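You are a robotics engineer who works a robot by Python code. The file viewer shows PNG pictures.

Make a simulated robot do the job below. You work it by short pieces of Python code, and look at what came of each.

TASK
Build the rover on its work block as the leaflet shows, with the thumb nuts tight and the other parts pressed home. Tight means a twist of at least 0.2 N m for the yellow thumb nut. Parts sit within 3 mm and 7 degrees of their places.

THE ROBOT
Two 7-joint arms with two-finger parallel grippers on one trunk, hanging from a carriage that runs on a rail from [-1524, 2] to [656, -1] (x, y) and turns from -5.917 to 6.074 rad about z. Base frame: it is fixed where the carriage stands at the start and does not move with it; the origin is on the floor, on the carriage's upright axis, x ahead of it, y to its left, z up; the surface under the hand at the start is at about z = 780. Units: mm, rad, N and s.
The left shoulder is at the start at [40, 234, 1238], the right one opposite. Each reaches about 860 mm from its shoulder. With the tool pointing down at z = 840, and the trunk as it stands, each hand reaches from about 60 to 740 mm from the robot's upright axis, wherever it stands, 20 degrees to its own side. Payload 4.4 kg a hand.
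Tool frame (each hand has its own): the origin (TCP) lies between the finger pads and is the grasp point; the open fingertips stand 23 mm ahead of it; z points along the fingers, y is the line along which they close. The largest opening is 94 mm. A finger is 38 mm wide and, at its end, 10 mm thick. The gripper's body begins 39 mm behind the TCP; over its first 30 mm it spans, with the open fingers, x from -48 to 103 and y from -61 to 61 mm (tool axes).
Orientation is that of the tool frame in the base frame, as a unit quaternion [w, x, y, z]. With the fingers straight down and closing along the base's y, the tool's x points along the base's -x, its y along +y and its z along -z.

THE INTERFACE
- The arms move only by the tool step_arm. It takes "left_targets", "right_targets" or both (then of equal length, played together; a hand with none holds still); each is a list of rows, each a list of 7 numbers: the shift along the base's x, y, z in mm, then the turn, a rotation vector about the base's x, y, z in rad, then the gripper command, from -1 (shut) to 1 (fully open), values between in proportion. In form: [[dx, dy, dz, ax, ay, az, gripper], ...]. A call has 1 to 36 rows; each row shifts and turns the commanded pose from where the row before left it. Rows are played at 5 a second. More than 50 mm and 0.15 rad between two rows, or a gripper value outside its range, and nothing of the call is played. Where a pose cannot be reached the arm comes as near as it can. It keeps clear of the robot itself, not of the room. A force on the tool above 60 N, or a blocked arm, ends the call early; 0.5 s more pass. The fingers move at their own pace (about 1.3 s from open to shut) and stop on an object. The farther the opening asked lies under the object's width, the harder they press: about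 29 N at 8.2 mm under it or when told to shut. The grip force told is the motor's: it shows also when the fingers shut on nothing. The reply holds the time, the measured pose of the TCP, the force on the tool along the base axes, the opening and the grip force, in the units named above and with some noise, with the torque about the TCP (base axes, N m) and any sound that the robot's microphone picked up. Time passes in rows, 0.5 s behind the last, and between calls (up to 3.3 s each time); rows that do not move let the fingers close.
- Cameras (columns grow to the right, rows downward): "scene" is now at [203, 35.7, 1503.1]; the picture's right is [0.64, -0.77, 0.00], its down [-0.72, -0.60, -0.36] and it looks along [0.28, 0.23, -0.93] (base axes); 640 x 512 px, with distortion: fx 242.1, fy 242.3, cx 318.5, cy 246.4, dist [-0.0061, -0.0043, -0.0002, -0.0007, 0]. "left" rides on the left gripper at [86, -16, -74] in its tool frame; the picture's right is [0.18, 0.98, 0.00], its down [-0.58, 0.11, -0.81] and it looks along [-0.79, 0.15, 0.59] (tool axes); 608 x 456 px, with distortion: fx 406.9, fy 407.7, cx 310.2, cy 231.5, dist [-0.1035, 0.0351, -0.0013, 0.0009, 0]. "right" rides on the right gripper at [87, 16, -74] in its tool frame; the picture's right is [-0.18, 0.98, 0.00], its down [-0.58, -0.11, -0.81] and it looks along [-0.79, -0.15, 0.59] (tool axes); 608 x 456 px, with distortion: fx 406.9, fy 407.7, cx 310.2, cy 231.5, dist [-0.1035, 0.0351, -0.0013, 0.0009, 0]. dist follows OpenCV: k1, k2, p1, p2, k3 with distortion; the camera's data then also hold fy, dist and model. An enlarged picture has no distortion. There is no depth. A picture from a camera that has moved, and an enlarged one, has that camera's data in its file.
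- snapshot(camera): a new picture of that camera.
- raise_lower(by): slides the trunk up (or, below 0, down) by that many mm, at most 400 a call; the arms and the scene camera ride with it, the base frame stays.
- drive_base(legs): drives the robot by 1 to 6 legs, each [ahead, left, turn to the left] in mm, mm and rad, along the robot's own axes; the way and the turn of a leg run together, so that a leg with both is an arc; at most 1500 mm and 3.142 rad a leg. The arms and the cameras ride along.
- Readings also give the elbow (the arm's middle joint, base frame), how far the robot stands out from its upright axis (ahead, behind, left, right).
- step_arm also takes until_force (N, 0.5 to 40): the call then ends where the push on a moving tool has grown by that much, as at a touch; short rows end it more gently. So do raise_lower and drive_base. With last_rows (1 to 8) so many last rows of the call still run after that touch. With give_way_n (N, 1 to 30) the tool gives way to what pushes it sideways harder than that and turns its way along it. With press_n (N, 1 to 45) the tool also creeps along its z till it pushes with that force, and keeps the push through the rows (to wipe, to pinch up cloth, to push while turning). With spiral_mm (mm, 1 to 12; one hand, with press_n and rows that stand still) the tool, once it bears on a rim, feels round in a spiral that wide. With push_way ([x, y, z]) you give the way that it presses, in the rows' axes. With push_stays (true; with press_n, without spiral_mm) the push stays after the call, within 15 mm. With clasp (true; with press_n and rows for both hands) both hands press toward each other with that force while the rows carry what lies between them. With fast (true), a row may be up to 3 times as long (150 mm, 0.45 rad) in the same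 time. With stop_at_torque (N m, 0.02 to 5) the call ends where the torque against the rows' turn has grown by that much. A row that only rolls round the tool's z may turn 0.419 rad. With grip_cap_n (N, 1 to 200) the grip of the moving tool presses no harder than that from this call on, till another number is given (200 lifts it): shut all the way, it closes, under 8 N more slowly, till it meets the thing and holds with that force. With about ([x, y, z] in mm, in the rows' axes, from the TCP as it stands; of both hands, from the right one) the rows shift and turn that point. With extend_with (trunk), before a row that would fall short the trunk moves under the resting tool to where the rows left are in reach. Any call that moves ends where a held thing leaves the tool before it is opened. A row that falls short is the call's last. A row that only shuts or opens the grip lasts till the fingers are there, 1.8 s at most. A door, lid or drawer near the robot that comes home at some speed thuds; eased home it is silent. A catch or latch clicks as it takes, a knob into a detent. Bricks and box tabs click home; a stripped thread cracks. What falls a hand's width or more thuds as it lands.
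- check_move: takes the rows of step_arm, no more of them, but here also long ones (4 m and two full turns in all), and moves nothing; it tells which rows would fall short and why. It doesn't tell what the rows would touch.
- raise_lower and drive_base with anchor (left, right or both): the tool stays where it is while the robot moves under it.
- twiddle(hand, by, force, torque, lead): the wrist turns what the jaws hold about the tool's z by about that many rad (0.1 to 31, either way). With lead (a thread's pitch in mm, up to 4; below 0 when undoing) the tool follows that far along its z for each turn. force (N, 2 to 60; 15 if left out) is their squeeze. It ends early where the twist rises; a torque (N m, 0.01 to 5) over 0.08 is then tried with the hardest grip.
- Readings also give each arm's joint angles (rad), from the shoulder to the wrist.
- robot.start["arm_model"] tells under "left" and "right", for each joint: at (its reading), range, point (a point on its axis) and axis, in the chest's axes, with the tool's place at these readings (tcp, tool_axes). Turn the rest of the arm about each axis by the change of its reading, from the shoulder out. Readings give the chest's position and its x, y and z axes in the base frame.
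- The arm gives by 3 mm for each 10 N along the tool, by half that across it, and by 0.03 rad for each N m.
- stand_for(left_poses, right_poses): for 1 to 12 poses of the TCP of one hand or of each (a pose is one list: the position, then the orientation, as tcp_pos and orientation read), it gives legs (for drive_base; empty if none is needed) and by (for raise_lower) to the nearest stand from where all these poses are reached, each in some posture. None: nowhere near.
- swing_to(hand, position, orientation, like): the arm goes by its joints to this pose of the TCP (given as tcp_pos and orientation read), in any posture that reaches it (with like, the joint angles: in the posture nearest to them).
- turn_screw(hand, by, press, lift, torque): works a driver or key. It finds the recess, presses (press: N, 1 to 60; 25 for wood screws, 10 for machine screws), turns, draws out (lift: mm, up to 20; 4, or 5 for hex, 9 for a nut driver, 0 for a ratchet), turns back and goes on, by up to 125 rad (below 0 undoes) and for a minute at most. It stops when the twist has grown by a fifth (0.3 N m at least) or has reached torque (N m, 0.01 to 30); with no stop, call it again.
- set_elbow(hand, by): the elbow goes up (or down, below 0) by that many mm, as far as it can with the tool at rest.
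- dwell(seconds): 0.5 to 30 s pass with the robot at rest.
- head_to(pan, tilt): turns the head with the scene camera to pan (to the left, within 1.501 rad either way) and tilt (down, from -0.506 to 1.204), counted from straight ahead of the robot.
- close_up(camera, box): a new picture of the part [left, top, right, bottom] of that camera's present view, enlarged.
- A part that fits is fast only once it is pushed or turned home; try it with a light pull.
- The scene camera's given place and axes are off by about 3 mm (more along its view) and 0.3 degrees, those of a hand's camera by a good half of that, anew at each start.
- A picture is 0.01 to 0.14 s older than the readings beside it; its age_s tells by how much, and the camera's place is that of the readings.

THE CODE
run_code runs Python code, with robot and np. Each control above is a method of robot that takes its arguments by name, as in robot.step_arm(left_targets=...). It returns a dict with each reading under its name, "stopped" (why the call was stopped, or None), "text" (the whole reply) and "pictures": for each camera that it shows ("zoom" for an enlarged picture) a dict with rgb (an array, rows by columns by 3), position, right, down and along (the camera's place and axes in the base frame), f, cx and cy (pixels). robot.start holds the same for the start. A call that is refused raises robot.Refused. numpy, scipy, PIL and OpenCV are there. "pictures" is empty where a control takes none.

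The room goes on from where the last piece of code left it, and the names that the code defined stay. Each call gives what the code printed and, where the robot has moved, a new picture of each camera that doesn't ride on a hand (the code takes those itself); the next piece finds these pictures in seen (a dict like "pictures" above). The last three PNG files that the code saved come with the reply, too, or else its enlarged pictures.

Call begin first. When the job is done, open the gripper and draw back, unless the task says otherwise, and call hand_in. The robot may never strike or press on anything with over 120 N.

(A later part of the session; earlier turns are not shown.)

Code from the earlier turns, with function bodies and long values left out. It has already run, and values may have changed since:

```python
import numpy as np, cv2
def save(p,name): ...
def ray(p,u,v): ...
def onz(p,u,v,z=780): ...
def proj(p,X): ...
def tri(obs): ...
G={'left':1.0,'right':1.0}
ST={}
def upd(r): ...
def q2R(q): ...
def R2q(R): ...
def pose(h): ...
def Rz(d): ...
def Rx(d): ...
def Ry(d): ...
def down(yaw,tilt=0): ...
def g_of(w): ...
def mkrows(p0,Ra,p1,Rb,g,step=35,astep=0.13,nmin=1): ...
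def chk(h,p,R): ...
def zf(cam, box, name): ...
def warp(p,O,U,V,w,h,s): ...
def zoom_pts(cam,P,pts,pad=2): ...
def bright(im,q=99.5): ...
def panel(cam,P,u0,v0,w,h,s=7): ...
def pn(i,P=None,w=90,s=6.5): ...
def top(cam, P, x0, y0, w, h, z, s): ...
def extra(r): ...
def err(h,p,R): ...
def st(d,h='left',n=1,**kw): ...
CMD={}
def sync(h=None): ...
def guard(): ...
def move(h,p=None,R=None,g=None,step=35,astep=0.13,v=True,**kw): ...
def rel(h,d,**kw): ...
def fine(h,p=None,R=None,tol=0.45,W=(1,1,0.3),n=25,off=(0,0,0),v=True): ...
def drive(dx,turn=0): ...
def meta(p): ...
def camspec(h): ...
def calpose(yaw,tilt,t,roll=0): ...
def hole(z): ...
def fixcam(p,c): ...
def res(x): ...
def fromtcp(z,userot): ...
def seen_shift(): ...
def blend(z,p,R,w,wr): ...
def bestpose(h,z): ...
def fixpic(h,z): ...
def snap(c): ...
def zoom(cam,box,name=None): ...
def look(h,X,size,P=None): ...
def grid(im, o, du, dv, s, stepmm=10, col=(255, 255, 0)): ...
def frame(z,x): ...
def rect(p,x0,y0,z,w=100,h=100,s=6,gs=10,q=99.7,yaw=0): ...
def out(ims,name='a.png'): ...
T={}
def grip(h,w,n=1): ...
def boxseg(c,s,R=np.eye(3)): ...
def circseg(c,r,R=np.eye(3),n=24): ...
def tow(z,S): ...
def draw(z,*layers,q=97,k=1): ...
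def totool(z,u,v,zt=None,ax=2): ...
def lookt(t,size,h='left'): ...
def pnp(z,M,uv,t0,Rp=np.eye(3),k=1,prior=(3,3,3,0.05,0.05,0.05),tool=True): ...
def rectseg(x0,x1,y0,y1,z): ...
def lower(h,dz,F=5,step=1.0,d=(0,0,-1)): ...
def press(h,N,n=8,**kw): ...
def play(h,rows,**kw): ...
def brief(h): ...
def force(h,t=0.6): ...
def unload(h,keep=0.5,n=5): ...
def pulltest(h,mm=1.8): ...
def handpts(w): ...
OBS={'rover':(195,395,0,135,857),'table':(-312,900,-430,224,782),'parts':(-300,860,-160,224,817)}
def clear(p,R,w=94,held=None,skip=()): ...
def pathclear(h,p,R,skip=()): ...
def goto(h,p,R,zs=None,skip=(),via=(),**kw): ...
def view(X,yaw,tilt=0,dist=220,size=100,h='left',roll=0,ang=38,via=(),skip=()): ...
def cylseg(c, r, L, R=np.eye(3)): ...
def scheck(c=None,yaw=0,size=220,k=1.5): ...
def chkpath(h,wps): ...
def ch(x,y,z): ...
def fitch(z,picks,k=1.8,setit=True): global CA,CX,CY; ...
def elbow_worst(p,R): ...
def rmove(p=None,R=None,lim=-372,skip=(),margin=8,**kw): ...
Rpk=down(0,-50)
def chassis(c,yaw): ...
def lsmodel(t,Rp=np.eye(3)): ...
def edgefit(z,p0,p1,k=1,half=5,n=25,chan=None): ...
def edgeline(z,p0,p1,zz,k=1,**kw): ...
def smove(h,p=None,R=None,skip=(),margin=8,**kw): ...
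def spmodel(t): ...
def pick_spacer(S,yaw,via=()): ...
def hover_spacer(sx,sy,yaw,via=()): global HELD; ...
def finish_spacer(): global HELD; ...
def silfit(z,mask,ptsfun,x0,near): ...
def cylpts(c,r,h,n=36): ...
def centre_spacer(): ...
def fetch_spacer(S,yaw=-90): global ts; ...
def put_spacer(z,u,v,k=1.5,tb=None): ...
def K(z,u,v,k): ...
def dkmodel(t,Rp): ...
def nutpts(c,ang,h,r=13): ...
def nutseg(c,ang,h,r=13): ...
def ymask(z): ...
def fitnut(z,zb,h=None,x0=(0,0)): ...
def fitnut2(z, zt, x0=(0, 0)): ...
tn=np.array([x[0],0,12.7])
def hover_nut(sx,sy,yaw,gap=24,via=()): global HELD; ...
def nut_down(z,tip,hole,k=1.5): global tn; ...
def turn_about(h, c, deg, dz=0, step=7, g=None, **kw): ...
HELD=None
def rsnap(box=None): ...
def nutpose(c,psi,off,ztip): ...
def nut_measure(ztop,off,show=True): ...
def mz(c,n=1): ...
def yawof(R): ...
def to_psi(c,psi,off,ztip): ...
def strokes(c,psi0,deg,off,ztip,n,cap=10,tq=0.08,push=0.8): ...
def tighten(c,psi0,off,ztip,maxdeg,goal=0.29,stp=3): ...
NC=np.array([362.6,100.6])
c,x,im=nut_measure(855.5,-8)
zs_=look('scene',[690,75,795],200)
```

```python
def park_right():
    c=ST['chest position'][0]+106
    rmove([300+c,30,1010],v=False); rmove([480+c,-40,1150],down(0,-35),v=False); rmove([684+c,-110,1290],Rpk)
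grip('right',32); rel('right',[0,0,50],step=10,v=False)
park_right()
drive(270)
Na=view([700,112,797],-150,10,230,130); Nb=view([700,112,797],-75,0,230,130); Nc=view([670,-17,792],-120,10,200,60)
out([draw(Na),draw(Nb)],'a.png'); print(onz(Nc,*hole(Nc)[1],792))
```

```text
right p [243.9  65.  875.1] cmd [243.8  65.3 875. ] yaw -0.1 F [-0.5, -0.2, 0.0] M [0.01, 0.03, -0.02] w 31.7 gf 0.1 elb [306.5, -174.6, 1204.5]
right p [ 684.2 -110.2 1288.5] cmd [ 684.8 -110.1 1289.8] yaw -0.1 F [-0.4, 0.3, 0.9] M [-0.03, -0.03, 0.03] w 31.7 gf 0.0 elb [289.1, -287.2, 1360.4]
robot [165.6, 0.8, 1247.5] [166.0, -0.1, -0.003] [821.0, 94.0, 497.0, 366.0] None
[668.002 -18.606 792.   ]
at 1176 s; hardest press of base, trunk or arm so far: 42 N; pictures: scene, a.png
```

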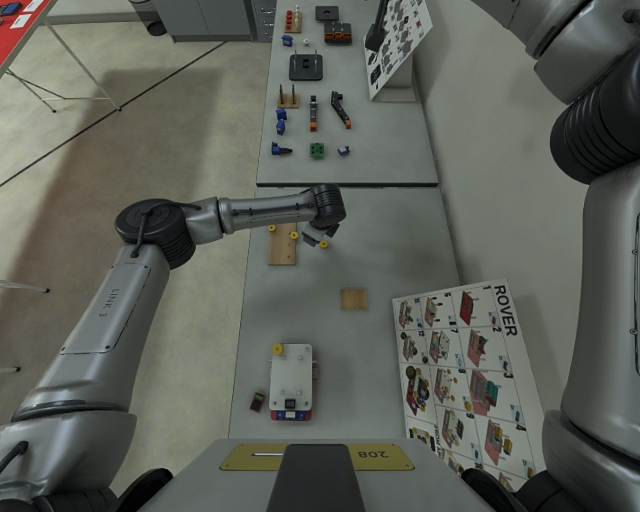

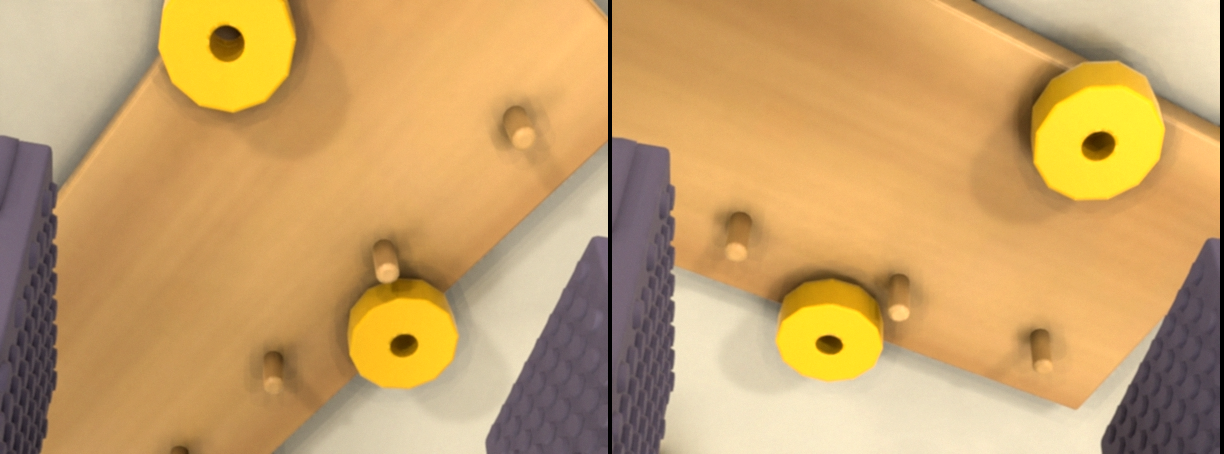

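```python
for k,o in {'n2':[(Na,227,43),(Nb,486,145)],'n3':[(Na,404,345),(Nb,217,345)],'pin':[(Na,387,274),(Nb,287,313)],'pin2':[(Na,273,387),(Nb,125,253)],'pinb':[(Na,384,250),(Nb,288,281)]}.items(): T[k]=tri(o)[0]; print(k,*tri(o))
def fetch_nut(c,ztop,yaw,off,w=46,tip=10,via=()):
    global tn
    move('left',[*CMD['left']['p'][:2],max(900,CMD['left']['p'][2])],g=g_of(w),v=False)
    p,R=nutpose(c,yaw,off,ztop-tip); zt=23-tip
    goto('left',p+[0,0,60],R,via=via,v=False); r=move('left',p,step=5,until_force=2.5)
    if r['stopped']: raise RuntimeError('touch')
    c2,x,im=nut_measure(ztop,off)
    p,R=nutpose(c2,yawof(CMD['left']['R'])-(x[2]-15),off,ztop-tip); move('left',p,R,v=False)
    c2,x,im=nut_measure(ztop,off)
    grip('left',0); rel('left',[0,0,12],step=3,v=False); rel('left',[0,0,120],v=False)
    tn=np.array([x[0],0,zt+0.2]); return im
def hover_nut(sx,sy,yaw,gap=24,via=()):
    global HELD
    HELD=np.array([(tn[0]+x,y,26) for x in(-13,13) for y in(-13,13)])
    R=down(yaw); tb=tn+[0,0,12]
    goto('left',ch(sx,sy,905)-R@tb,R,via=via,v=False)
    move('left',ch(sx,sy,856+gap)-R@tb,R,step=6,until_force=3)
    z=lookt([tn[0]+4,0,30],60)
    return z,draw(z,circseg(ch(sx,sy,856),2)+[(ch(sx,sy,844),ch(sx,sy,856))],tow(z,circseg(tn,3.35)),q=97,k=1.2)
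OBS['rover']=(197,378,0,129,861)
a=fetch_nut([668,-18.6],792,-120,-6)
smove('left',[640,30,945],down(-150),v=False); drive(-270)
z,im=hover_nut(56,-37,-205); out([a,im]); print(ST['left_joint angles'])
```

```text
n2 [721.859 150.112 800.646] [0.22, 0.22]
n3 [694.387  75.798 800.959] [0.27, 0.27]
pin [705.445  92.067 800.402] [0.14, 0.14]
pin2 [665.368  92.488 801.045] [0.02, 0.02]
pinb [705.557  91.801 789.021] [0.09, 0.09]
left p [671.3 -13.9 803.9] cmd [671.  -13.5 804.8] yaw -120.3 F [0.3, 0.8, -0.6] M [-0.05, -0.04, 0.0] w 46.3 gf 0.0 
nut in tool [-6.754 -0.098 16.995] 1.9567608600329192 axis [667.583 -19.286]
nut in tool [-6.691 -0.329 15.693] 2.149995400111491 axis [667.056 -19.668]
left p [671.6 -14.  804.2] cmd [670.9 -14.2 804.9] yaw -121.6 F [1.1, -0.2, -0.3] M [0.06, 0.0, -0.03] w 23.9 gf 29.4 
robot [-107.4, 0.4, 1241.5] [-105.6, -2.3, -0.005] [820.0, 94.0, 403.0, 365.0] None
left p [368.3  23.4 904.6] cmd [368.8  24.3 905. ] yaw 154.9 F [-0.2, -0.3, 0.9] M [0.0, 0.02, -0.03] w 23.1 gf 29.0 
[1.288, 0.349, -1.702, 1.688, 1.276, -1.381, -2.192]
at 1193 s; hardest press of base, trunk or arm so far: 42 N; pictures: scene, a.png
```

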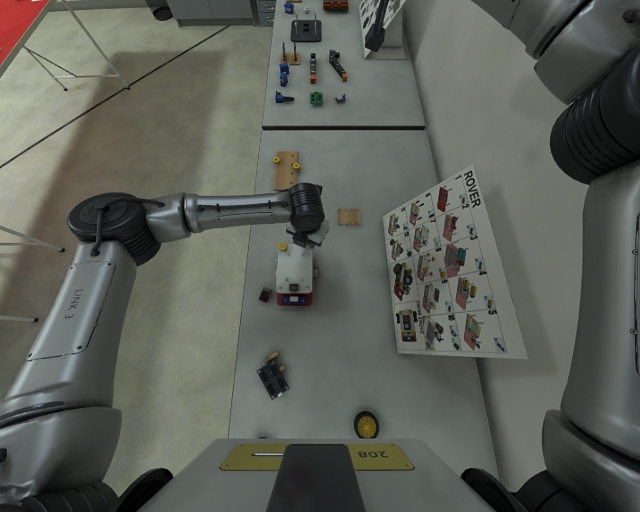

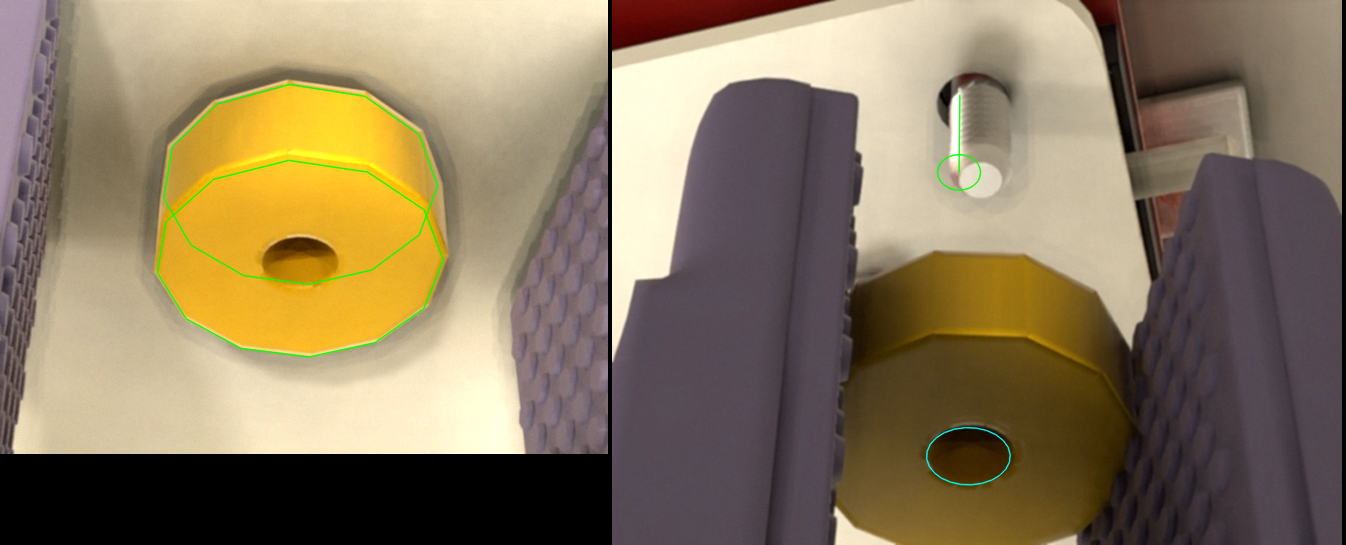

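```python
def nut_down(z,tip,hole,k=1.2):
    global tn,HELD
    X=onz(z,(tip[0]+.5)/k-.5,(tip[1]+.5)/k-.5,856); tn=totool(z,(hole[0]+.5)/k-.5,(hole[1]+.5)/k-.5,tn[2])
    d=X-(z['tcp']+z['Rt']@tn); print('hole in tool',tn,'offset',d)
    rel('left',[d[0],d[1],0],v=False); move('left',[*CMD['left']['p'][:2],856+tn[2]+16],step=5,v=False)
    for i in range(2):
        lower('left',CMD['left']['p'][2]-tn[2]-857,3+i,step=0.5); zt=pose('left')[0][2]-tn[2]; print('nut top at',zt)
        if zt<861.5: break
    return zt,(CMD['left']['p']+CMD['left']['R']@tn)[:2]
zt,NRL=nut_down(z,(368,179),(357,453)); print(NRL)
z=lookt([tn[0]+2,0,20],60); out([draw(z,q=95)])
```

```text
hole in tool [-6.288  0.012 13.2  ] offset [ -1.07   -0.677 -35.55 ]
  >> stopped in row 14 (left hand): the force on the tool changed by as much as was asked; the commanded pose now lies on the row's line, as far along as the tool got
left p [367.2  24.3 880.3] cmd [368.1  24.1 880.3] yaw 154.9 F [-0.2, -0.8, 1.3] M [-0.04, 0.01, 0.02] w 23.1 gf 28.9 
nut top at 867.0999999999999
  >> stopped in row 5 (left hand): the force on the tool changed by as much as was asked; the commanded pose now lies on the row's line, as far along as the tool got
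left p [367.3  24.4 880.3] cmd [368.1  24.1 880.3] yaw 154.9 F [-0.4, -0.4, 0.3] M [-0.02, 0.01, -0.05] w 23.1 gf 29.2 
nut top at 867.0999999999999
[362.434  26.742]
at 1200 s; hardest press of base, trunk or arm so far: 42 N; pictures: scene, a.png
```

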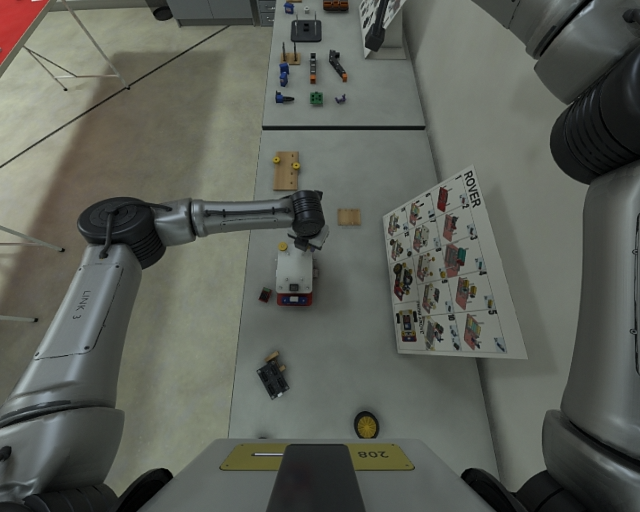

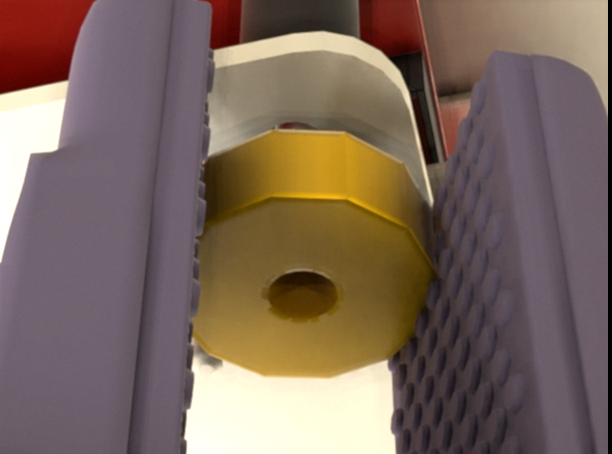

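```python
zt_=z['tcp'][2]-844
print(totool(z,296,122,zt_),totool(z,302,294,tn[2]))
press('left',5,n=6); print(force('left',1),ST['left_moment'],pose('left')[0][2]-tn[2], CMD['left']['R'].T@np.array(ST['left_wrist_force']))
```

```text
[-4.063 -0.928 35.995] [-6.322  0.173 13.2  ]
left p [367.4  24.3 880.3] cmd [368.1  24.1 880.3] yaw 154.9 F [-1.0, 0.2, 4.0] M [0.02, 0.03, -0.02] w 23.1 gf 29.3 
[-0.9 -0.1  4.4] [0.01, 0.01, 0.03] 867.0999999999999 [-0.766  0.476 -4.401]
at 1202 s; hardest press of base, trunk or arm so far: 42 N; pictures: scene
```

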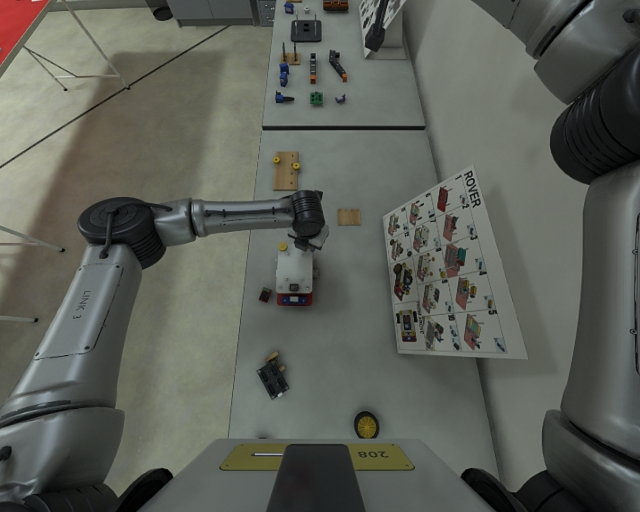

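```python
def retry_nut(dt):
    c=CMD['left']; play('left',[[0,0,1.3,0,0,0,G['left']]]*3); c['p'][2]=pose('left')[0][2]
    rel('left',c['R']@np.array([dt[0],dt[1],0]),v=False)
    lower('left',CMD['left']['p'][2]-tn[2]-857,3,step=0.5); zt=pose('left')[0][2]-tn[2]; print('nut top at',zt)
    return zt,(CMD['left']['p']+CMD['left']['R']@tn)[:2]
zt,NRL=retry_nut((-1.7,0.1)); print(NRL)
```

```text
>> stopped in row 21 (left hand): the force on the tool changed by as much as was asked; the commanded pose now lies on the row's line, as far along as the tool got
left p [367.4  25.8 872.6] cmd [366.5  24.5 872.6] yaw 154.9 F [-0.3, -0.1, -0.4] M [-0.05, 0.07, 0.02] w 23.1 gf 29.3 
nut top at 859.4
[360.799  27.136]
at 1208 s; hardest press of base, trunk or arm so far: 42 N; pictures: scene
```

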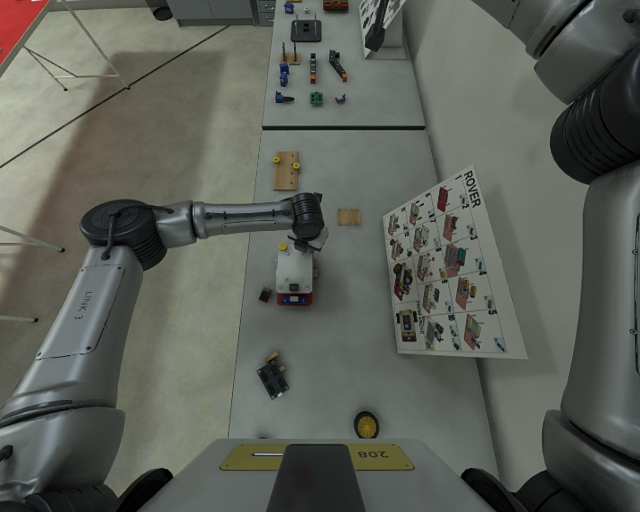

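```python
grip('left',31); HELD=None; rel('left',[0,0,70],step=10,v=False)
smove('left',[400,100,945],down(-130),v=False); drive(300)
a=fetch_nut([721.9,150.1],800.8,-90,-14,w=42)
move('left',[*CMD['left']['p'][:2],945],v=False); drive(-330)
z,im=hover_nut(-62,37,-74); out([a,im])
```

```text
left p [367.4  25.8 872.5] cmd [366.5  24.5 872.6] yaw 154.9 F [0.9, 0.5, -1.0] M [0.0, -0.02, 0.0] w 31.3 gf 0.0 
robot [193.0, 0.4, 1240.9] [190.0, 3.5, -0.01] [820.0, 94.0, 459.0, 365.0] None
left p [720.4 164.8 812.9] cmd [721.5 164.3 813.6] yaw -89.9 F [-0.2, 0.5, -0.2] M [0.0, 0.0, 0.0] w 42.0 gf 0.1 
nut in tool [-16.939   1.71   18.008] 1.7955079274964036 axis [723.206 147.346]
nut in tool [-14.057  -0.867  15.735] 1.7741439220223203 axis [722.165 147.767]
left p [723.3 162.9 811.4] cmd [723.7 162.  812.9] yaw -93.1 F [0.9, 0.1, -0.3] M [-0.02, 0.03, 0.03] w 23.6 gf 29.3 
robot [-132.6, 0.7, 1240.2] [-134.3, -1.1, 0.001] [821.0, 94.0, 502.0, 364.0] None
left p [240.6 115.1 905.8] cmd [240.9 115.1 905.4] yaw -74.2 F [0.6, -0.6, -0.1] M [-0.02, 0.03, -0.02] w 23.5 gf 28.4
at 1231 s; hardest press of base, trunk or arm so far: 42 N; pictures: scene, a.png
```

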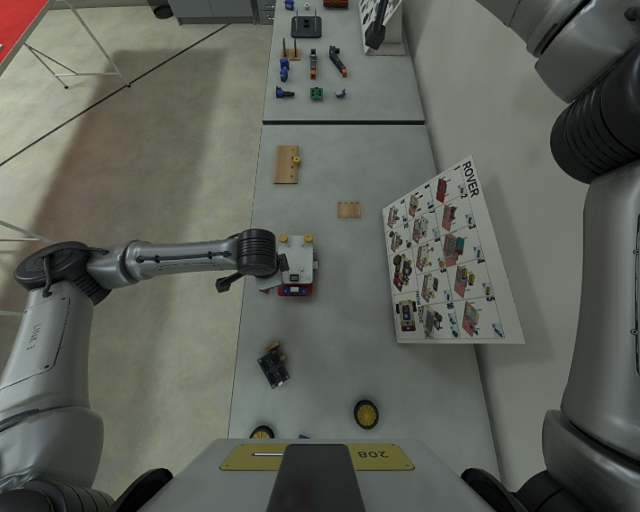

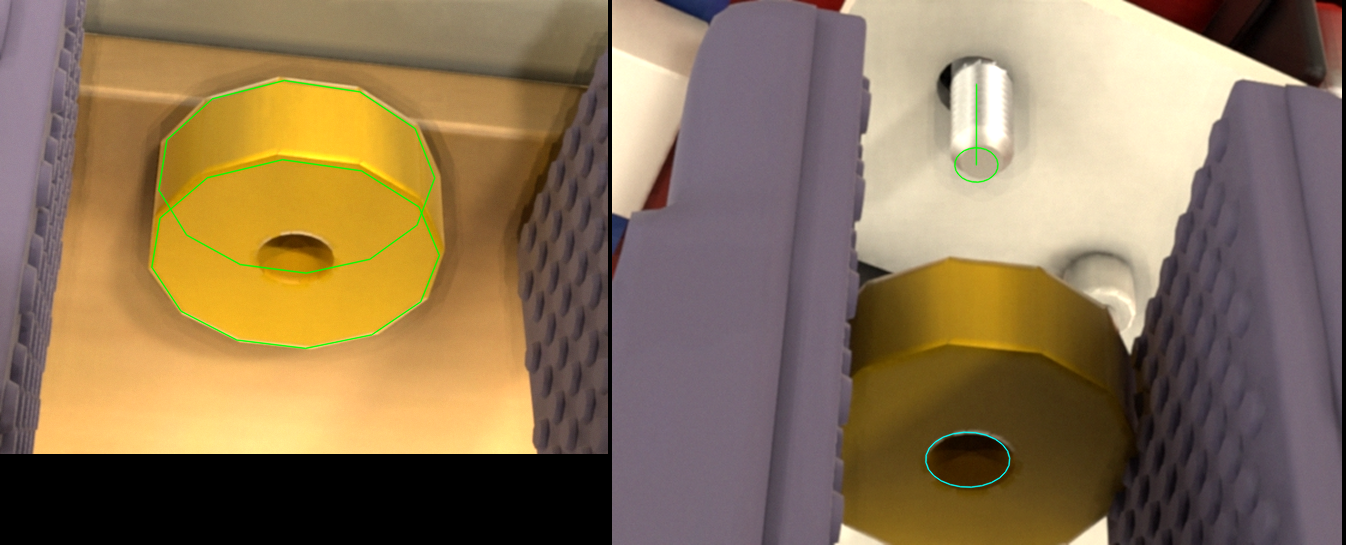

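```python
zt,NFR=nut_down(z,(369,165),(358,458)); print(NFR)
if zt>862:
    for dt in[(-1.3,0),(2.6,0)]:
        zt,NFR=retry_nut(dt)
        if zt<862: break
z=lookt([tn[0]+2,0,20],70); out([draw(z,q=95)])
```

```text
hole in tool [-13.805   0.174  13.2  ] offset [  1.062  -0.115 -36.288]
  >> stopped in row 16 (left hand): the force on the tool changed by as much as was asked; the commanded pose now lies on the row's line, as far along as the tool got
left p [242.8 115.1 878.8] cmd [242.1 115.5 878.8] yaw -74.2 F [0.0, 0.1, 1.1] M [-0.01, 0.04, -0.01] w 23.5 gf 29.1 
nut top at 865.5999999999999
  >> stopped in row 5 (left hand): the force on the tool changed by as much as was asked; the commanded pose now lies on the row's line, as far along as the tool got
left p [242.8 115.1 878.8] cmd [242.1 115.5 878.8] yaw -74.2 F [-0.1, -1.1, 1.2] M [-0.01, -0.03, 0.03] w 23.5 gf 29.3 
nut top at 865.5999999999999
[246.078 102.286]
  >> stopped in row 26 (left hand): the force on the tool changed by as much as was asked; the commanded pose now lies on the row's line, as far along as the tool got
left p [241.5 114.5 872.1] cmd [242.9 113.8 872.1] yaw -74.2 F [-1.0, -0.1, 0.3] M [-0.04, -0.02, -0.02] w 23.5 gf 29.6 
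nut top at 858.9
at 1245 s; hardest press of base, trunk or arm so far: 42 N; pictures: scene, a.png
```

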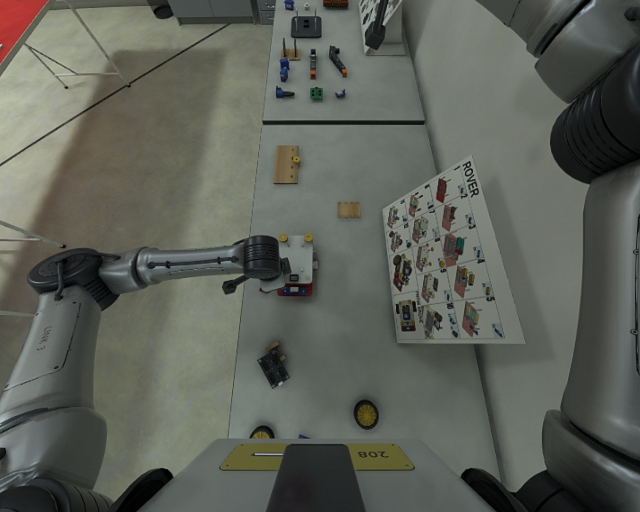

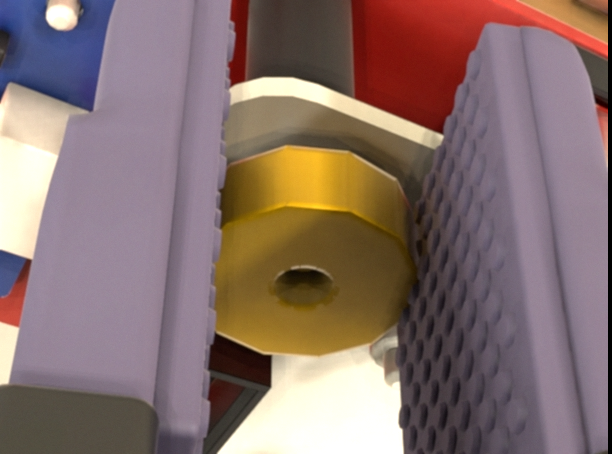

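```python
print(NFR); grip('left',30); HELD=None; rel('left',[0,0,72],step=10,v=False)
smove('left',[350,80,945],down(-90),v=False); drive(300)
a=fetch_nut([694.6,74.5],800.8,-90,13,w=42)
move('left',[*CMD['left']['p'][:2],945],v=False); drive(-330)
tn[2]=12.6
z,im=hover_nut(-62,-37,-106,gap=30); out([a,im])
```

```text
[246.929 100.639]
left p [241.5 114.5 872. ] cmd [242.9 113.8 872.1] yaw -74.2 F [0.6, -0.4, 0.7] M [-0.02, -0.04, 0.01] w 29.5 gf 0.1 
robot [165.8, -1.8, 1239.1] [163.7, 1.3, 0.0] [821.0, 94.0, 452.0, 364.0] None
left p [695.1  62.6 812.5] cmd [694.8  61.9 813.3] yaw -90.0 F [-0.4, 0.0, 0.0] M [-0.02, 0.01, 0.04] w 41.5 gf 0.0 
nut in tool [14.306  1.39   6.305] 3.1632673263795366 axis [696.152  76.172]
nut in tool [12.903 -1.039 13.738] 3.008040271867842 axis [694.924  76.031]
left p [697.1  63.9 814.3] cmd [697.7  63.5 814.1] yaw -81.2 F [-0.5, -0.4, 0.8] M [-0.02, 0.0, 0.0] w 24.0 gf 29.2 
robot [-168.1, 1.4, 1239.3] [-168.3, -2.5, 0.004] [820.0, 94.0, 423.0, 364.0] None
left p [240.7  14.8 910.2] cmd [241.1  15.1 910.5] yaw -105.8 F [0.2, -1.1, 0.3] M [0.02, -0.01, 0.01] w 24.0 gf 28.9
at 1266 s; hardest press of base, trunk or arm so far: 42 N; pictures: scene, a.png
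```

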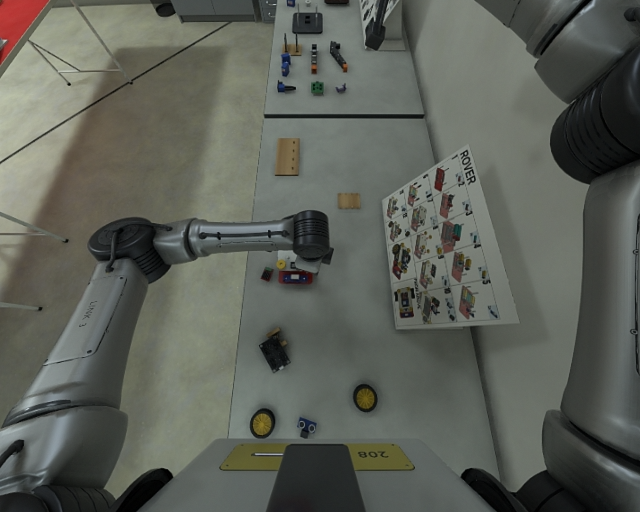

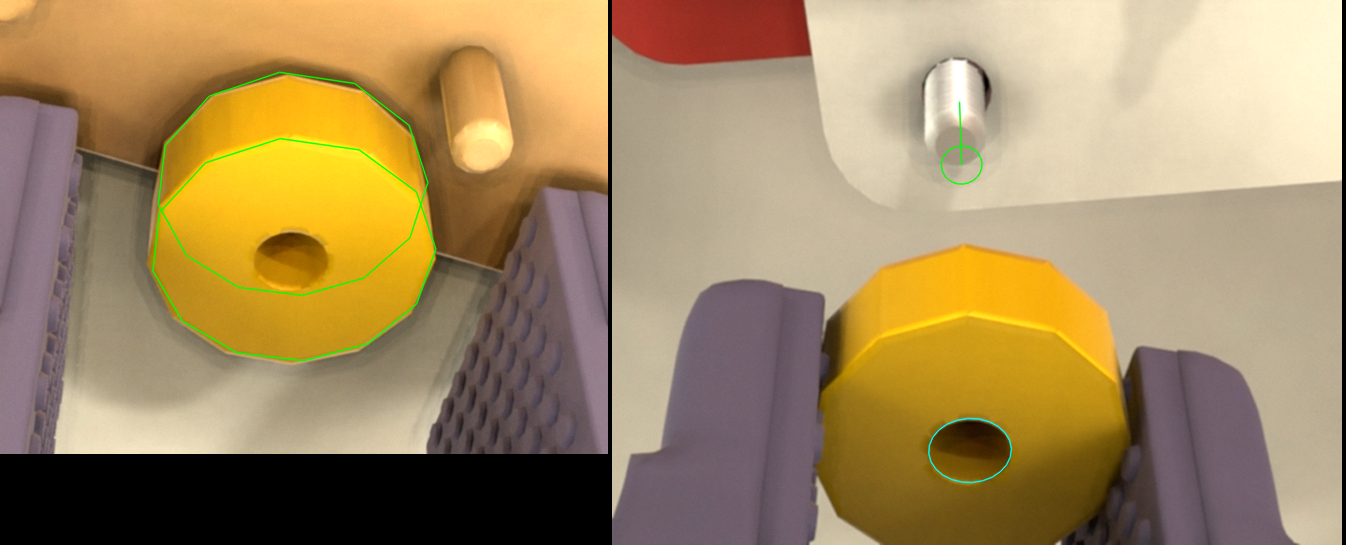

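```python
zt,NFL=nut_down(z,(344,145),(358,451)); print(NFL)
if zt>862:
    for dt in[(-1.3,0),(2.6,0)]:
        zt,NFL=retry_nut(dt)
        if zt<862: break
z=lookt([tn[0]+2,0,20],70); out([draw(z,q=95)])
```

```text
hole in tool [12.885  0.04  12.6  ] offset [ -0.26   2.59 -41.54]
  >> stopped in row 23 (left hand): the force on the tool changed by as much as was asked; the commanded pose now lies on the row's line, as far along as the tool got
left p [241.   17.2 872.4] cmd [241.1  17.7 872.4] yaw -105.8 F [0.5, 0.4, 0.4] M [0.04, 0.01, 0.0] w 24.0 gf 28.9 
nut top at 859.8
[244.676  30.138]
at 1273 s; hardest press of base, trunk or arm so far: 42 N; pictures: scene, a.png
```

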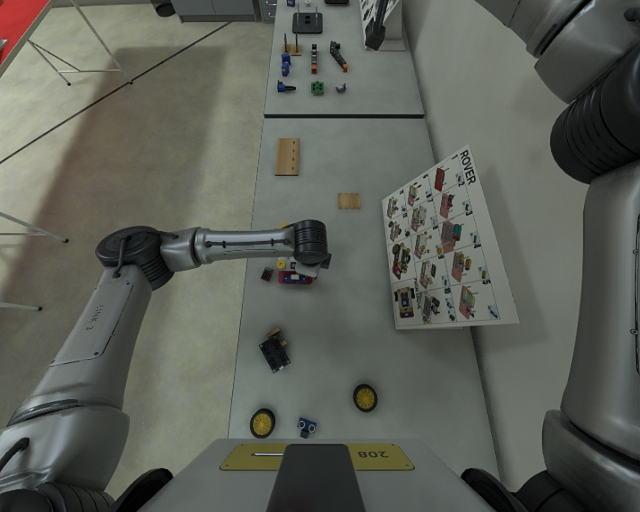

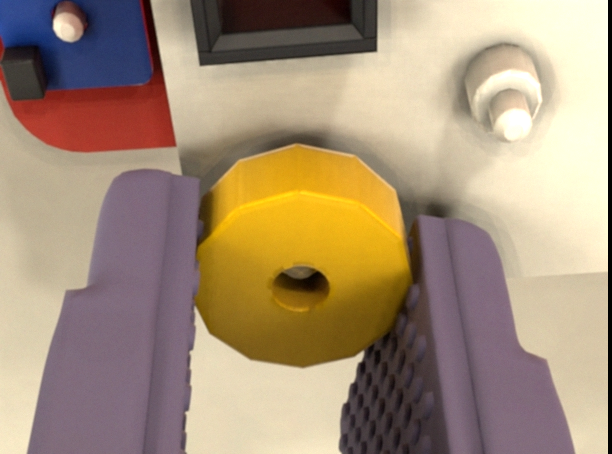

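```python
grip('left',30); HELD=None; rel('left',[0,0,72],step=10,v=False)
smove('left',[200,170,950],down(-75),v=False); drive(45)
Rr=down(180,-22); pr=ch(57,0,844)-Rr@np.array([19,0,23.]); print(pr)
wr=[([520,-40,1150],down(0,-25)),([440,20,1050],down(90,-10)),(pr+[20,0,90],Rr),(pr,Rr)]
for p,R in wr: print(elbow_worst(np.array(p),R))
chkpath('right',wr)
```

```text
left p [241.4  16.9 872.8] cmd [241.2  17.5 872.5] yaw -105.8 F [-0.3, 0.3, 0.0] M [0.01, 0.0, 0.0] w 30.1 gf 0.0 
robot [-121.8, 0.5, 1239.1] [-120.8, -1.2, -0.0] [821.0, 94.0, 557.0, 364.0] None
[354.938  64.642 872.443]
(np.float64(-318.96166006709103), np.float64(570.5306600964112))
(np.float64(-297.4146282487841), np.float64(569.4330410064831))
(np.float64(-222.06058087672912), np.float64(610.7262030410108))
(np.float64(-216.3138342516353), np.float64(619.3159355862084))
every row is in reach
at 1278 s; hardest press of base, trunk or arm so far: 42 N; pictures: scene
```

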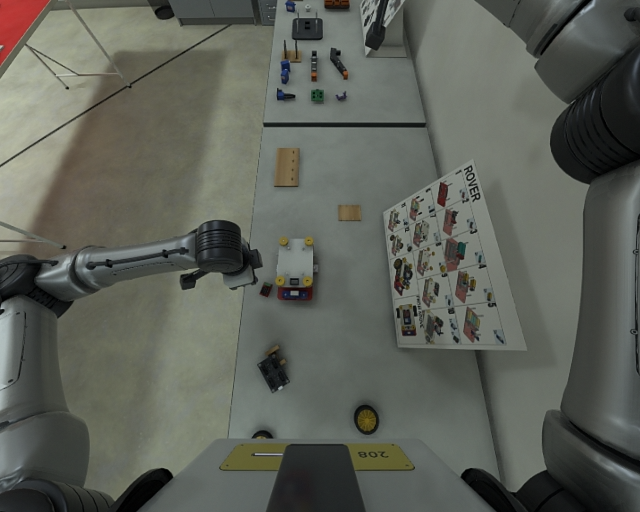

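```python
pr=ch(54,0,844)-Rr@np.array([19,0,23.])
grip('right',0)
rmove(*wr[0],v=False); rmove(*wr[1],v=False); rmove(pr+[0,0,60],Rr,v=False)
move('right',pr+[0,0,22],step=8)
z=rsnap([130,0,490,270]); out([draw(z,q=95)])
r=lower('right',28,3,step=1.0)
play('right',[[0,0,-0.7,0,0,0,-1]]*5); print(force('right'),pose('right')[0]-pr,ST['right_joint angles'])
```

```text
right p [ 667.2 -110.  1288.9] cmd [ 667.5 -109.6 1289.2] yaw -0.0 F [-1.2, 0.1, 0.5] M [0.0, 0.01, 0.0] w 0.0 gf 22.9 elb [271.1, -283.7, 1355.8]
right p [351.6  64.2 895. ] cmd [351.9  64.6 894.5] yaw -179.8 F [-0.4, 0.3, -0.2] M [0.0, 0.01, -0.04] w 0.0 gf 22.6 elb [278.9, -215.6, 1142.6]
  >> stopped in row 26 (right hand): the force on the tool changed by as much as was asked; the commanded pose now lies on the row's line, as far along as the tool got
right p [351.5  65.4 872. ] cmd [351.9  64.6 872. ] yaw -179.8 F [0.1, 0.6, 0.9] M [0.01, -0.02, 0.0] w 0.0 gf 22.8 elb [275.3, -215.0, 1124.7]
[-2.7 -2.1  8.5] [-0.338  0.759 -0.643] [1.281, 0.023, -1.78, 1.171, 1.74, -1.421, -2.019]
at 1301 s; hardest press of base, trunk or arm so far: 42 N; pictures: scene, a.png
```

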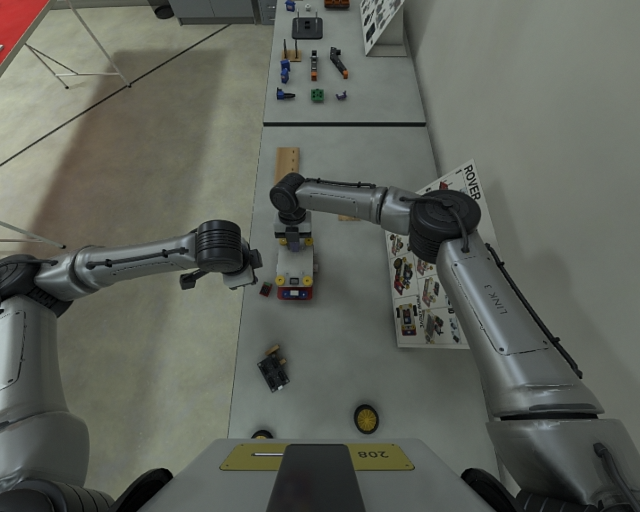

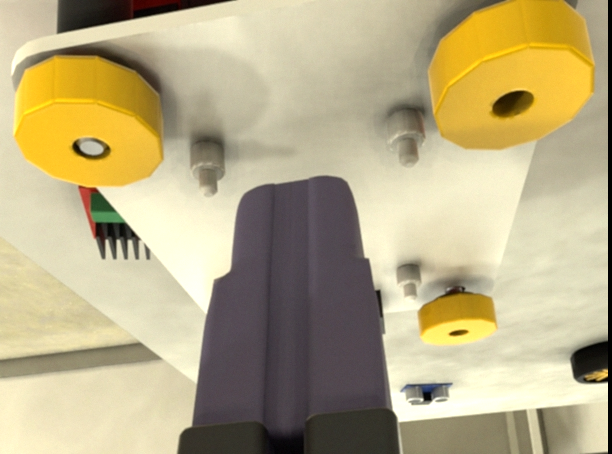

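```python
grip('left',33)
NC=np.array([246.2,101.5]); p,R=nutpose(NC,-76,-15,850.3)
smove('left',p+[0,0,60],R,v=False); move('left',p,step=4,until_force=2.5)
c,x,im=nut_measure(859.8,-15); out([im]); print(ST['right_wrist_force'])
```

```text
left p [245.  170.2 950.1] cmd [246.2 169.7 950.9] yaw -75.0 F [-0.2, -0.3, -0.2] M [-0.02, -0.01, 0.02] w 33.5 gf 0.1 
left p [241.6 116.3 871.7] cmd [242.2 116.1 872.7] yaw -76.0 F [-0.3, 1.7, 0.3] M [-0.01, -0.02, 0.01] w 33.5 gf 0.0 
nut in tool [-14.478   0.746  28.007] 7.342962487044268 axis [246.464 102.257]
[-2.1, -1.0, 6.9]
at 1306 s; hardest press of base, trunk or arm so far: 42 N; pictures: scene, a.png
```

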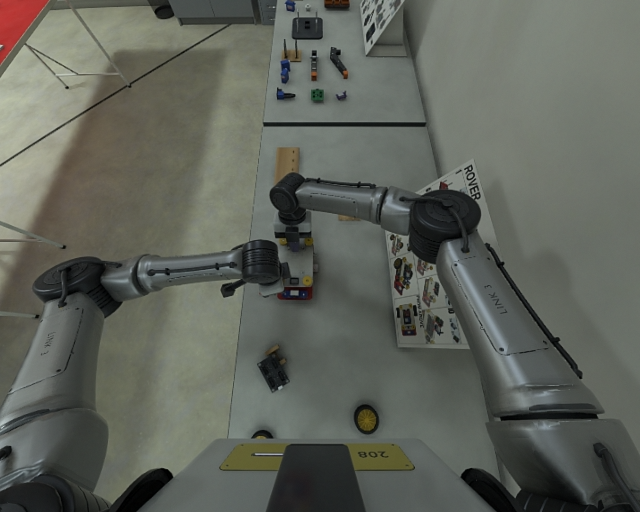

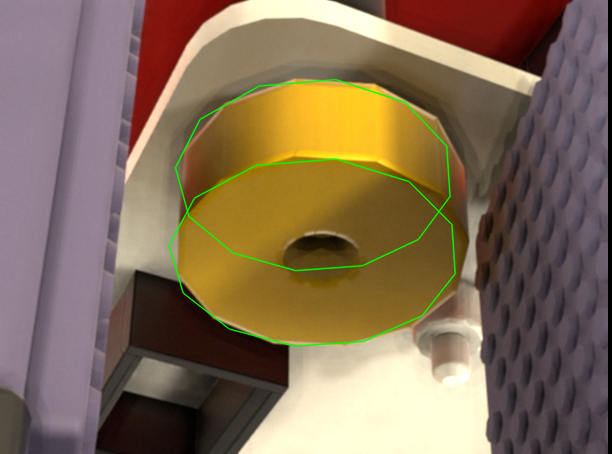

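```python
def hole_axis(u,v,ztop,off):
    zt=CMD['left']['p'][2]-ztop; z=lookt([off,0,zt+4],55); t=totool(z,u,v,zt); print('hole in tool',t); return (CMD['left']['p']+CMD['left']['R']@t)[:2]
def strokes(c,psi0,deg,off,ztip,n,cap=10,tq=0.14,push=0.3,step=6,wopen=30.5):
    log=[]
    for i in range(n):
        to_psi(c,psi0,off,ztip)
        play('left',[[0,0,0,0,0,0,-1]],grip_cap_n=cap); w=ST['left_width']
        if push: play('left',[[0,0,-push,0,0,0,-1]])
        cb=dict(p=CMD['left']['p'].copy(),R=CMD['left']['R'].copy(),var=CMD['left']['var']); y0=yawof(cb['R'])
        r=turn_about('left',c,-deg,dz=-deg/360,step=step,stop_at_torque=tq); stp=r['stopped']; m=mz(c); F=np.array(ST['left_wrist_force'])
        log.append((w,round((y0-yawof(pose('left')[1]))%360),round(m,2),round(float(np.linalg.norm(F[:2])),1),float(F[2])))
        play('left',[[0,0,0,0,0,0,g_of(wopen)]])
        if stp or np.linalg.norm(F)>9 or not 21<w<27 or ST['right_wrist_force'][2]<3: break
    print(len(log),log,'Fr',ST['right_wrist_force']); return bool(stp)
NC=hole_axis(321,255,859.8,-15); print(NC)
done=strokes(NC,-46,60,-15,850.3,6,push=0.8)
to_psi(NC,-76,-15,850.3); c,x,im=nut_measure(859,-15); out([im])
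```

```text
hole in tool [-13.766   1.316  12.923]
[246.845 103.085]
6 [(25.0, 60, 0.03, 2.4, 4.8), (23.8, 60, 0.02, 1.2, 3.2), (25.2, 60, 0.01, 0.8, 2.8), (25.3, 60, 0.02, 1.1, 3.0), (23.7, 60, 0.01, 0.8, 3.0), (25.4, 60, 0.03, 3.2, 3.8)] Fr [0.3, -0.4, 6.9]
nut in tool [-14.781  -0.328  28.47 ] 12.936041438016035 axis [246.473 103.218]
at 1349 s; hardest press of base, trunk or arm so far: 42 N; pictures: scene, a.png
```

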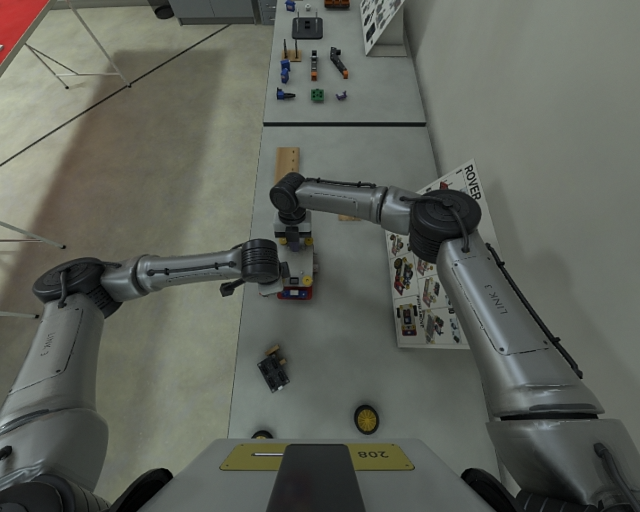

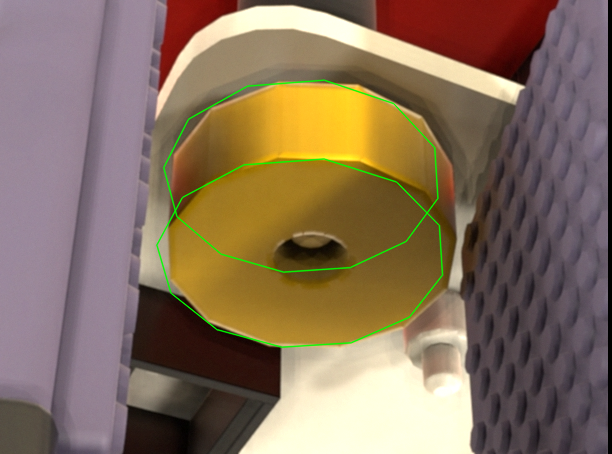

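```python
done=strokes(NC,-46,60,-15,850.3,16)
if not done: done=strokes(NC,-46,60,-15,850.3,10,step=3,tq=0.16)
print(done); sync('left')
to_psi(NC,-76,-15,850.3); c,x,im=nut_measure(855.5,-15); out([im])
```

```text
16 [(25.1, 60, 0.03, 0.8, 0.2), (23.8, 60, 0.02, 1.0, 3.3), (25.0, 60, 0.02, 1.0, 0.0), (25.3, 60, 0.04, 3.1, 0.2), (23.7, 60, 0.02, 1.5, -0.3), (25.1, 60, 0.01, 1.1, 0.2), (25.6, 60, 0.01, 1.4, 4.0), (23.6, 60, 0.01, 2.4, 0.1), (25.1, 60, 0.04, 1.5, 2.8), (25.4, 60, -0.0, 1.5, 0.6), (23.8, 60, 0.05, 2.5, 0.3), (24.9, 60, 0.03, 0.8, 0.0), (25.5, 60, 0.02, 1.5, 0.3), (23.4, 60, 0.01, 0.2, 0.4), (25.2, 60, -0.03, 1.4, 2.5), (25.4, 60, 0.07, 1.7, -0.1)] Fr [0.0, -0.1, 6.4]
  >> stopped in row 7 (left hand): the torque grew by the amount asked; the commanded pose is now the measured one
5 [(24.0, 60, 0.08, 3.0, -0.4), (24.8, 60, 0.08, 2.6, 1.6), (25.3, 60, 0.16, 3.8, -0.1), (25.3, 60, 0.16, 2.7, -0.2), (25.1, 14, 0.01, 0.4, -0.1)] Fr [-0.2, -0.5, 0.3]
True
nut in tool [-15.969  -0.13   19.102] 2.576239336945968 axis [246.854 101.968]
at 1510 s; hardest press of base, trunk or arm so far: 42 N; pictures: scene, a.png
```

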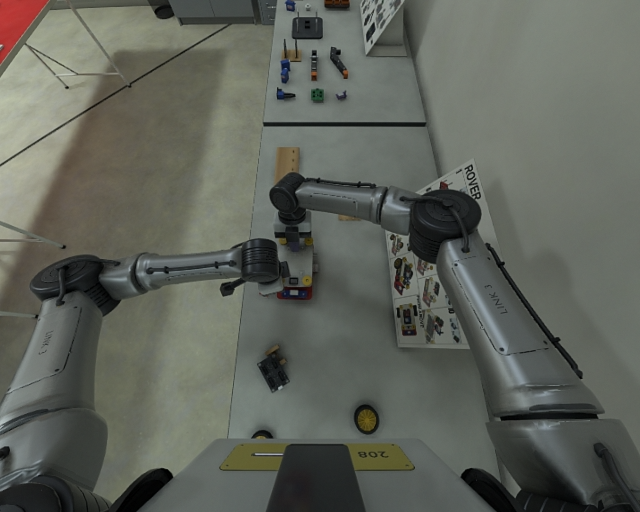

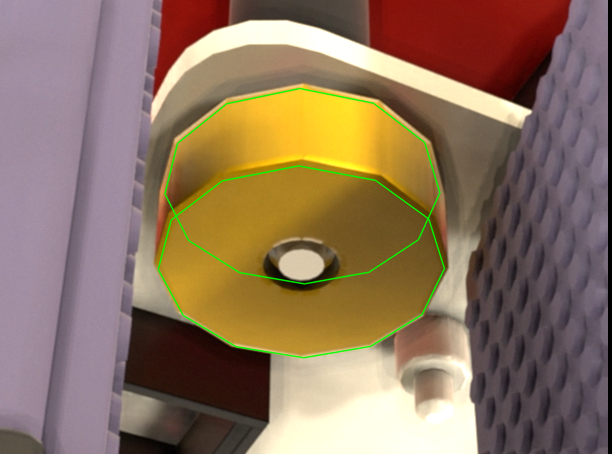

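```python
def repress(N=10):
    F=force('right'); d=(N-F[2])/2.6
    if d>0.5:
        n=int(np.ceil(d/0.7)); play('right',[[0,0,-d/n,0,0,0,G['right']]]*n)
    print('right push',force('right'))
repress(12)
NC=np.array([246.8,102.3])
m=tighten(NC,-76,-12,850.0,26,goal=0.3,stp=2)
```

```text
right push [-3.5 -1.7 10.5]
zero -0.003 [(2, 0.07), (4, 0.06), (6, 0.04), (8, 0.12), (10, 0.06), (12, 0.07), (14, 0.05), (16, 0.05), (18, 0.06), (20, 0.08), (22, 0.07), (24, 0.09), (26, 0.07)] held 0.057 F [0.1, 0.0, 0.2] Fr [-0.3, -1.0, 9.2] Mr [-0.03, -0.05, 0.03] w 25.0
at 1545 s; hardest press of base, trunk or arm so far: 42 N; pictures: scene
```

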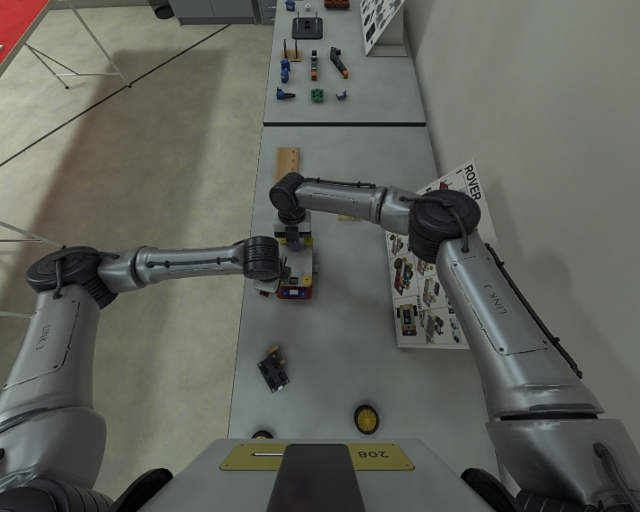

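```python
def tighten(c,psi0,off,ztip,maxdeg,goal=0.3,stp=3):
    to_psi(c,psi0,off,ztip)
    play('left',[[0,0,0,0,0,0,-1]],grip_cap_n=200); tot=0; log=[]; m=0
    while tot<maxdeg or (m>0.17 and tot<maxdeg+5):
        d=stp if m<0.13 else (2 if m<0.2 else 1)
        turn_about('left',c,-d,step=1.5); tot+=d; m=mz(c)
        if m>0.14: m=mz(c,3)
        log.append(round(m,2))
        if m>goal: break
    mf=mz(c,6) if m>0.17 else m
    print('deg',tot,log,'held %.3f'%mf,'F',ST['left_wrist_force'],'Fr',ST['right_wrist_force'],'w',ST['left_width'])
    play('left',[[0,0,0,0,0,0,g_of(30.5)]]); return mf
for k in range(10):
    m=tighten(NC,-68,-12,850.0,30)
    if m>0.26: break
to_psi(NC,-76,-15,850.3); c,x,im=nut_measure(855.5,-15); out([im])
```

```text
deg 30 [0.07, 0.12, 0.1, 0.03, 0.08, 0.07, 0.05, 0.08, 0.12, 0.07] held 0.071 F [3.4, 0.6, -0.7] Fr [-1.9, -0.2, 9.1] w 23.3
deg 15 [0.07, 0.08, 0.11, 0.08, 0.3] held 0.257 F [3.1, -0.1, -0.6] Fr [-2.2, -0.7, 8.9] w 24.9
deg 3 [0.46] held 0.431 F [1.7, 2.4, -0.4] Fr [-1.7, -1.7, 9.3] w 23.5
nut in tool [-14.277   0.077  28.225] 15.205139004665082 axis [246.653 102.978]
at 1589 s; hardest press of base, trunk or arm so far: 42 N; pictures: scene, a.png
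```

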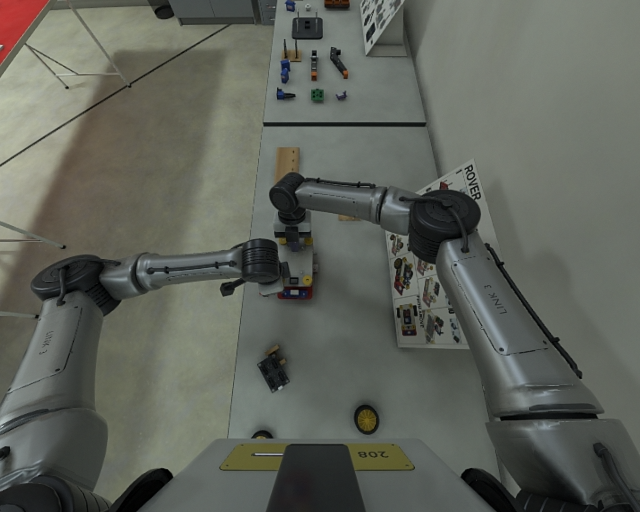

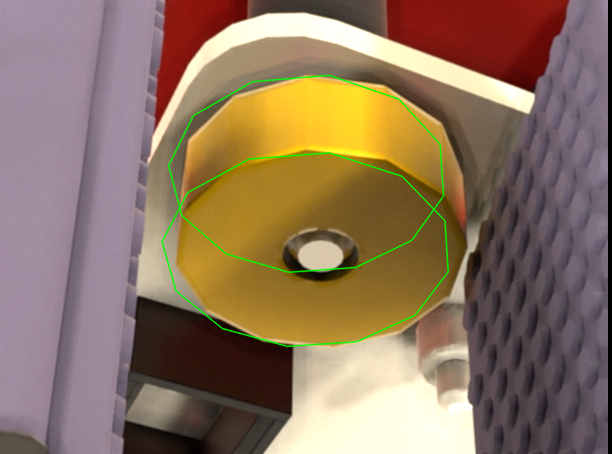

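```python
rel('left',[0,0,45],step=10,v=False); grip('left',33)
NC=np.array([245.2,29.3]); p,R=nutpose(NC,-104,15,850.3)
smove('left',p+[0,0,45],R,v=False)
chkpath('left',[(p,R),nutpose(NC,-74,15,850.3),(p,R),nutpose(NC,-134,15,850.3)])
P1=handpts(30)@nutpose(NC,-134,15,850.3)[1].T+nutpose(NC,-134,15,850.3)[0]; P2=handpts(0)*[1,-1,1]@pose('right')[1].T+pose('right')[0]
print('gap',np.linalg.norm(P1[:,None]-P2[None],axis=2).min())
move('left',p,step=4,until_force=2.5)
c,x,im=nut_measure(859.8,15); out([im])
```

```text
left p [242.4 116.8 918.9] cmd [243.  116.8 918.3] yaw -76.5 F [-0.5, -0.9, 0.1] M [-0.07, 0.02, -0.01] w 33.2 gf 0.0 
every row is in reach
gap 23.2302377161352
left p [241.   13.2 872.8] cmd [241.5  14.6 873.2] yaw -104.1 F [0.1, 0.0, -0.2] M [-0.02, -0.02, -0.03] w 33.2 gf 0.0 
nut in tool [15.209  1.575 17.12 ] 1.5966397609429153 axis [246.719  28.963]
at 1595 s; hardest press of base, trunk or arm so far: 42 N; pictures: scene, a.png
```

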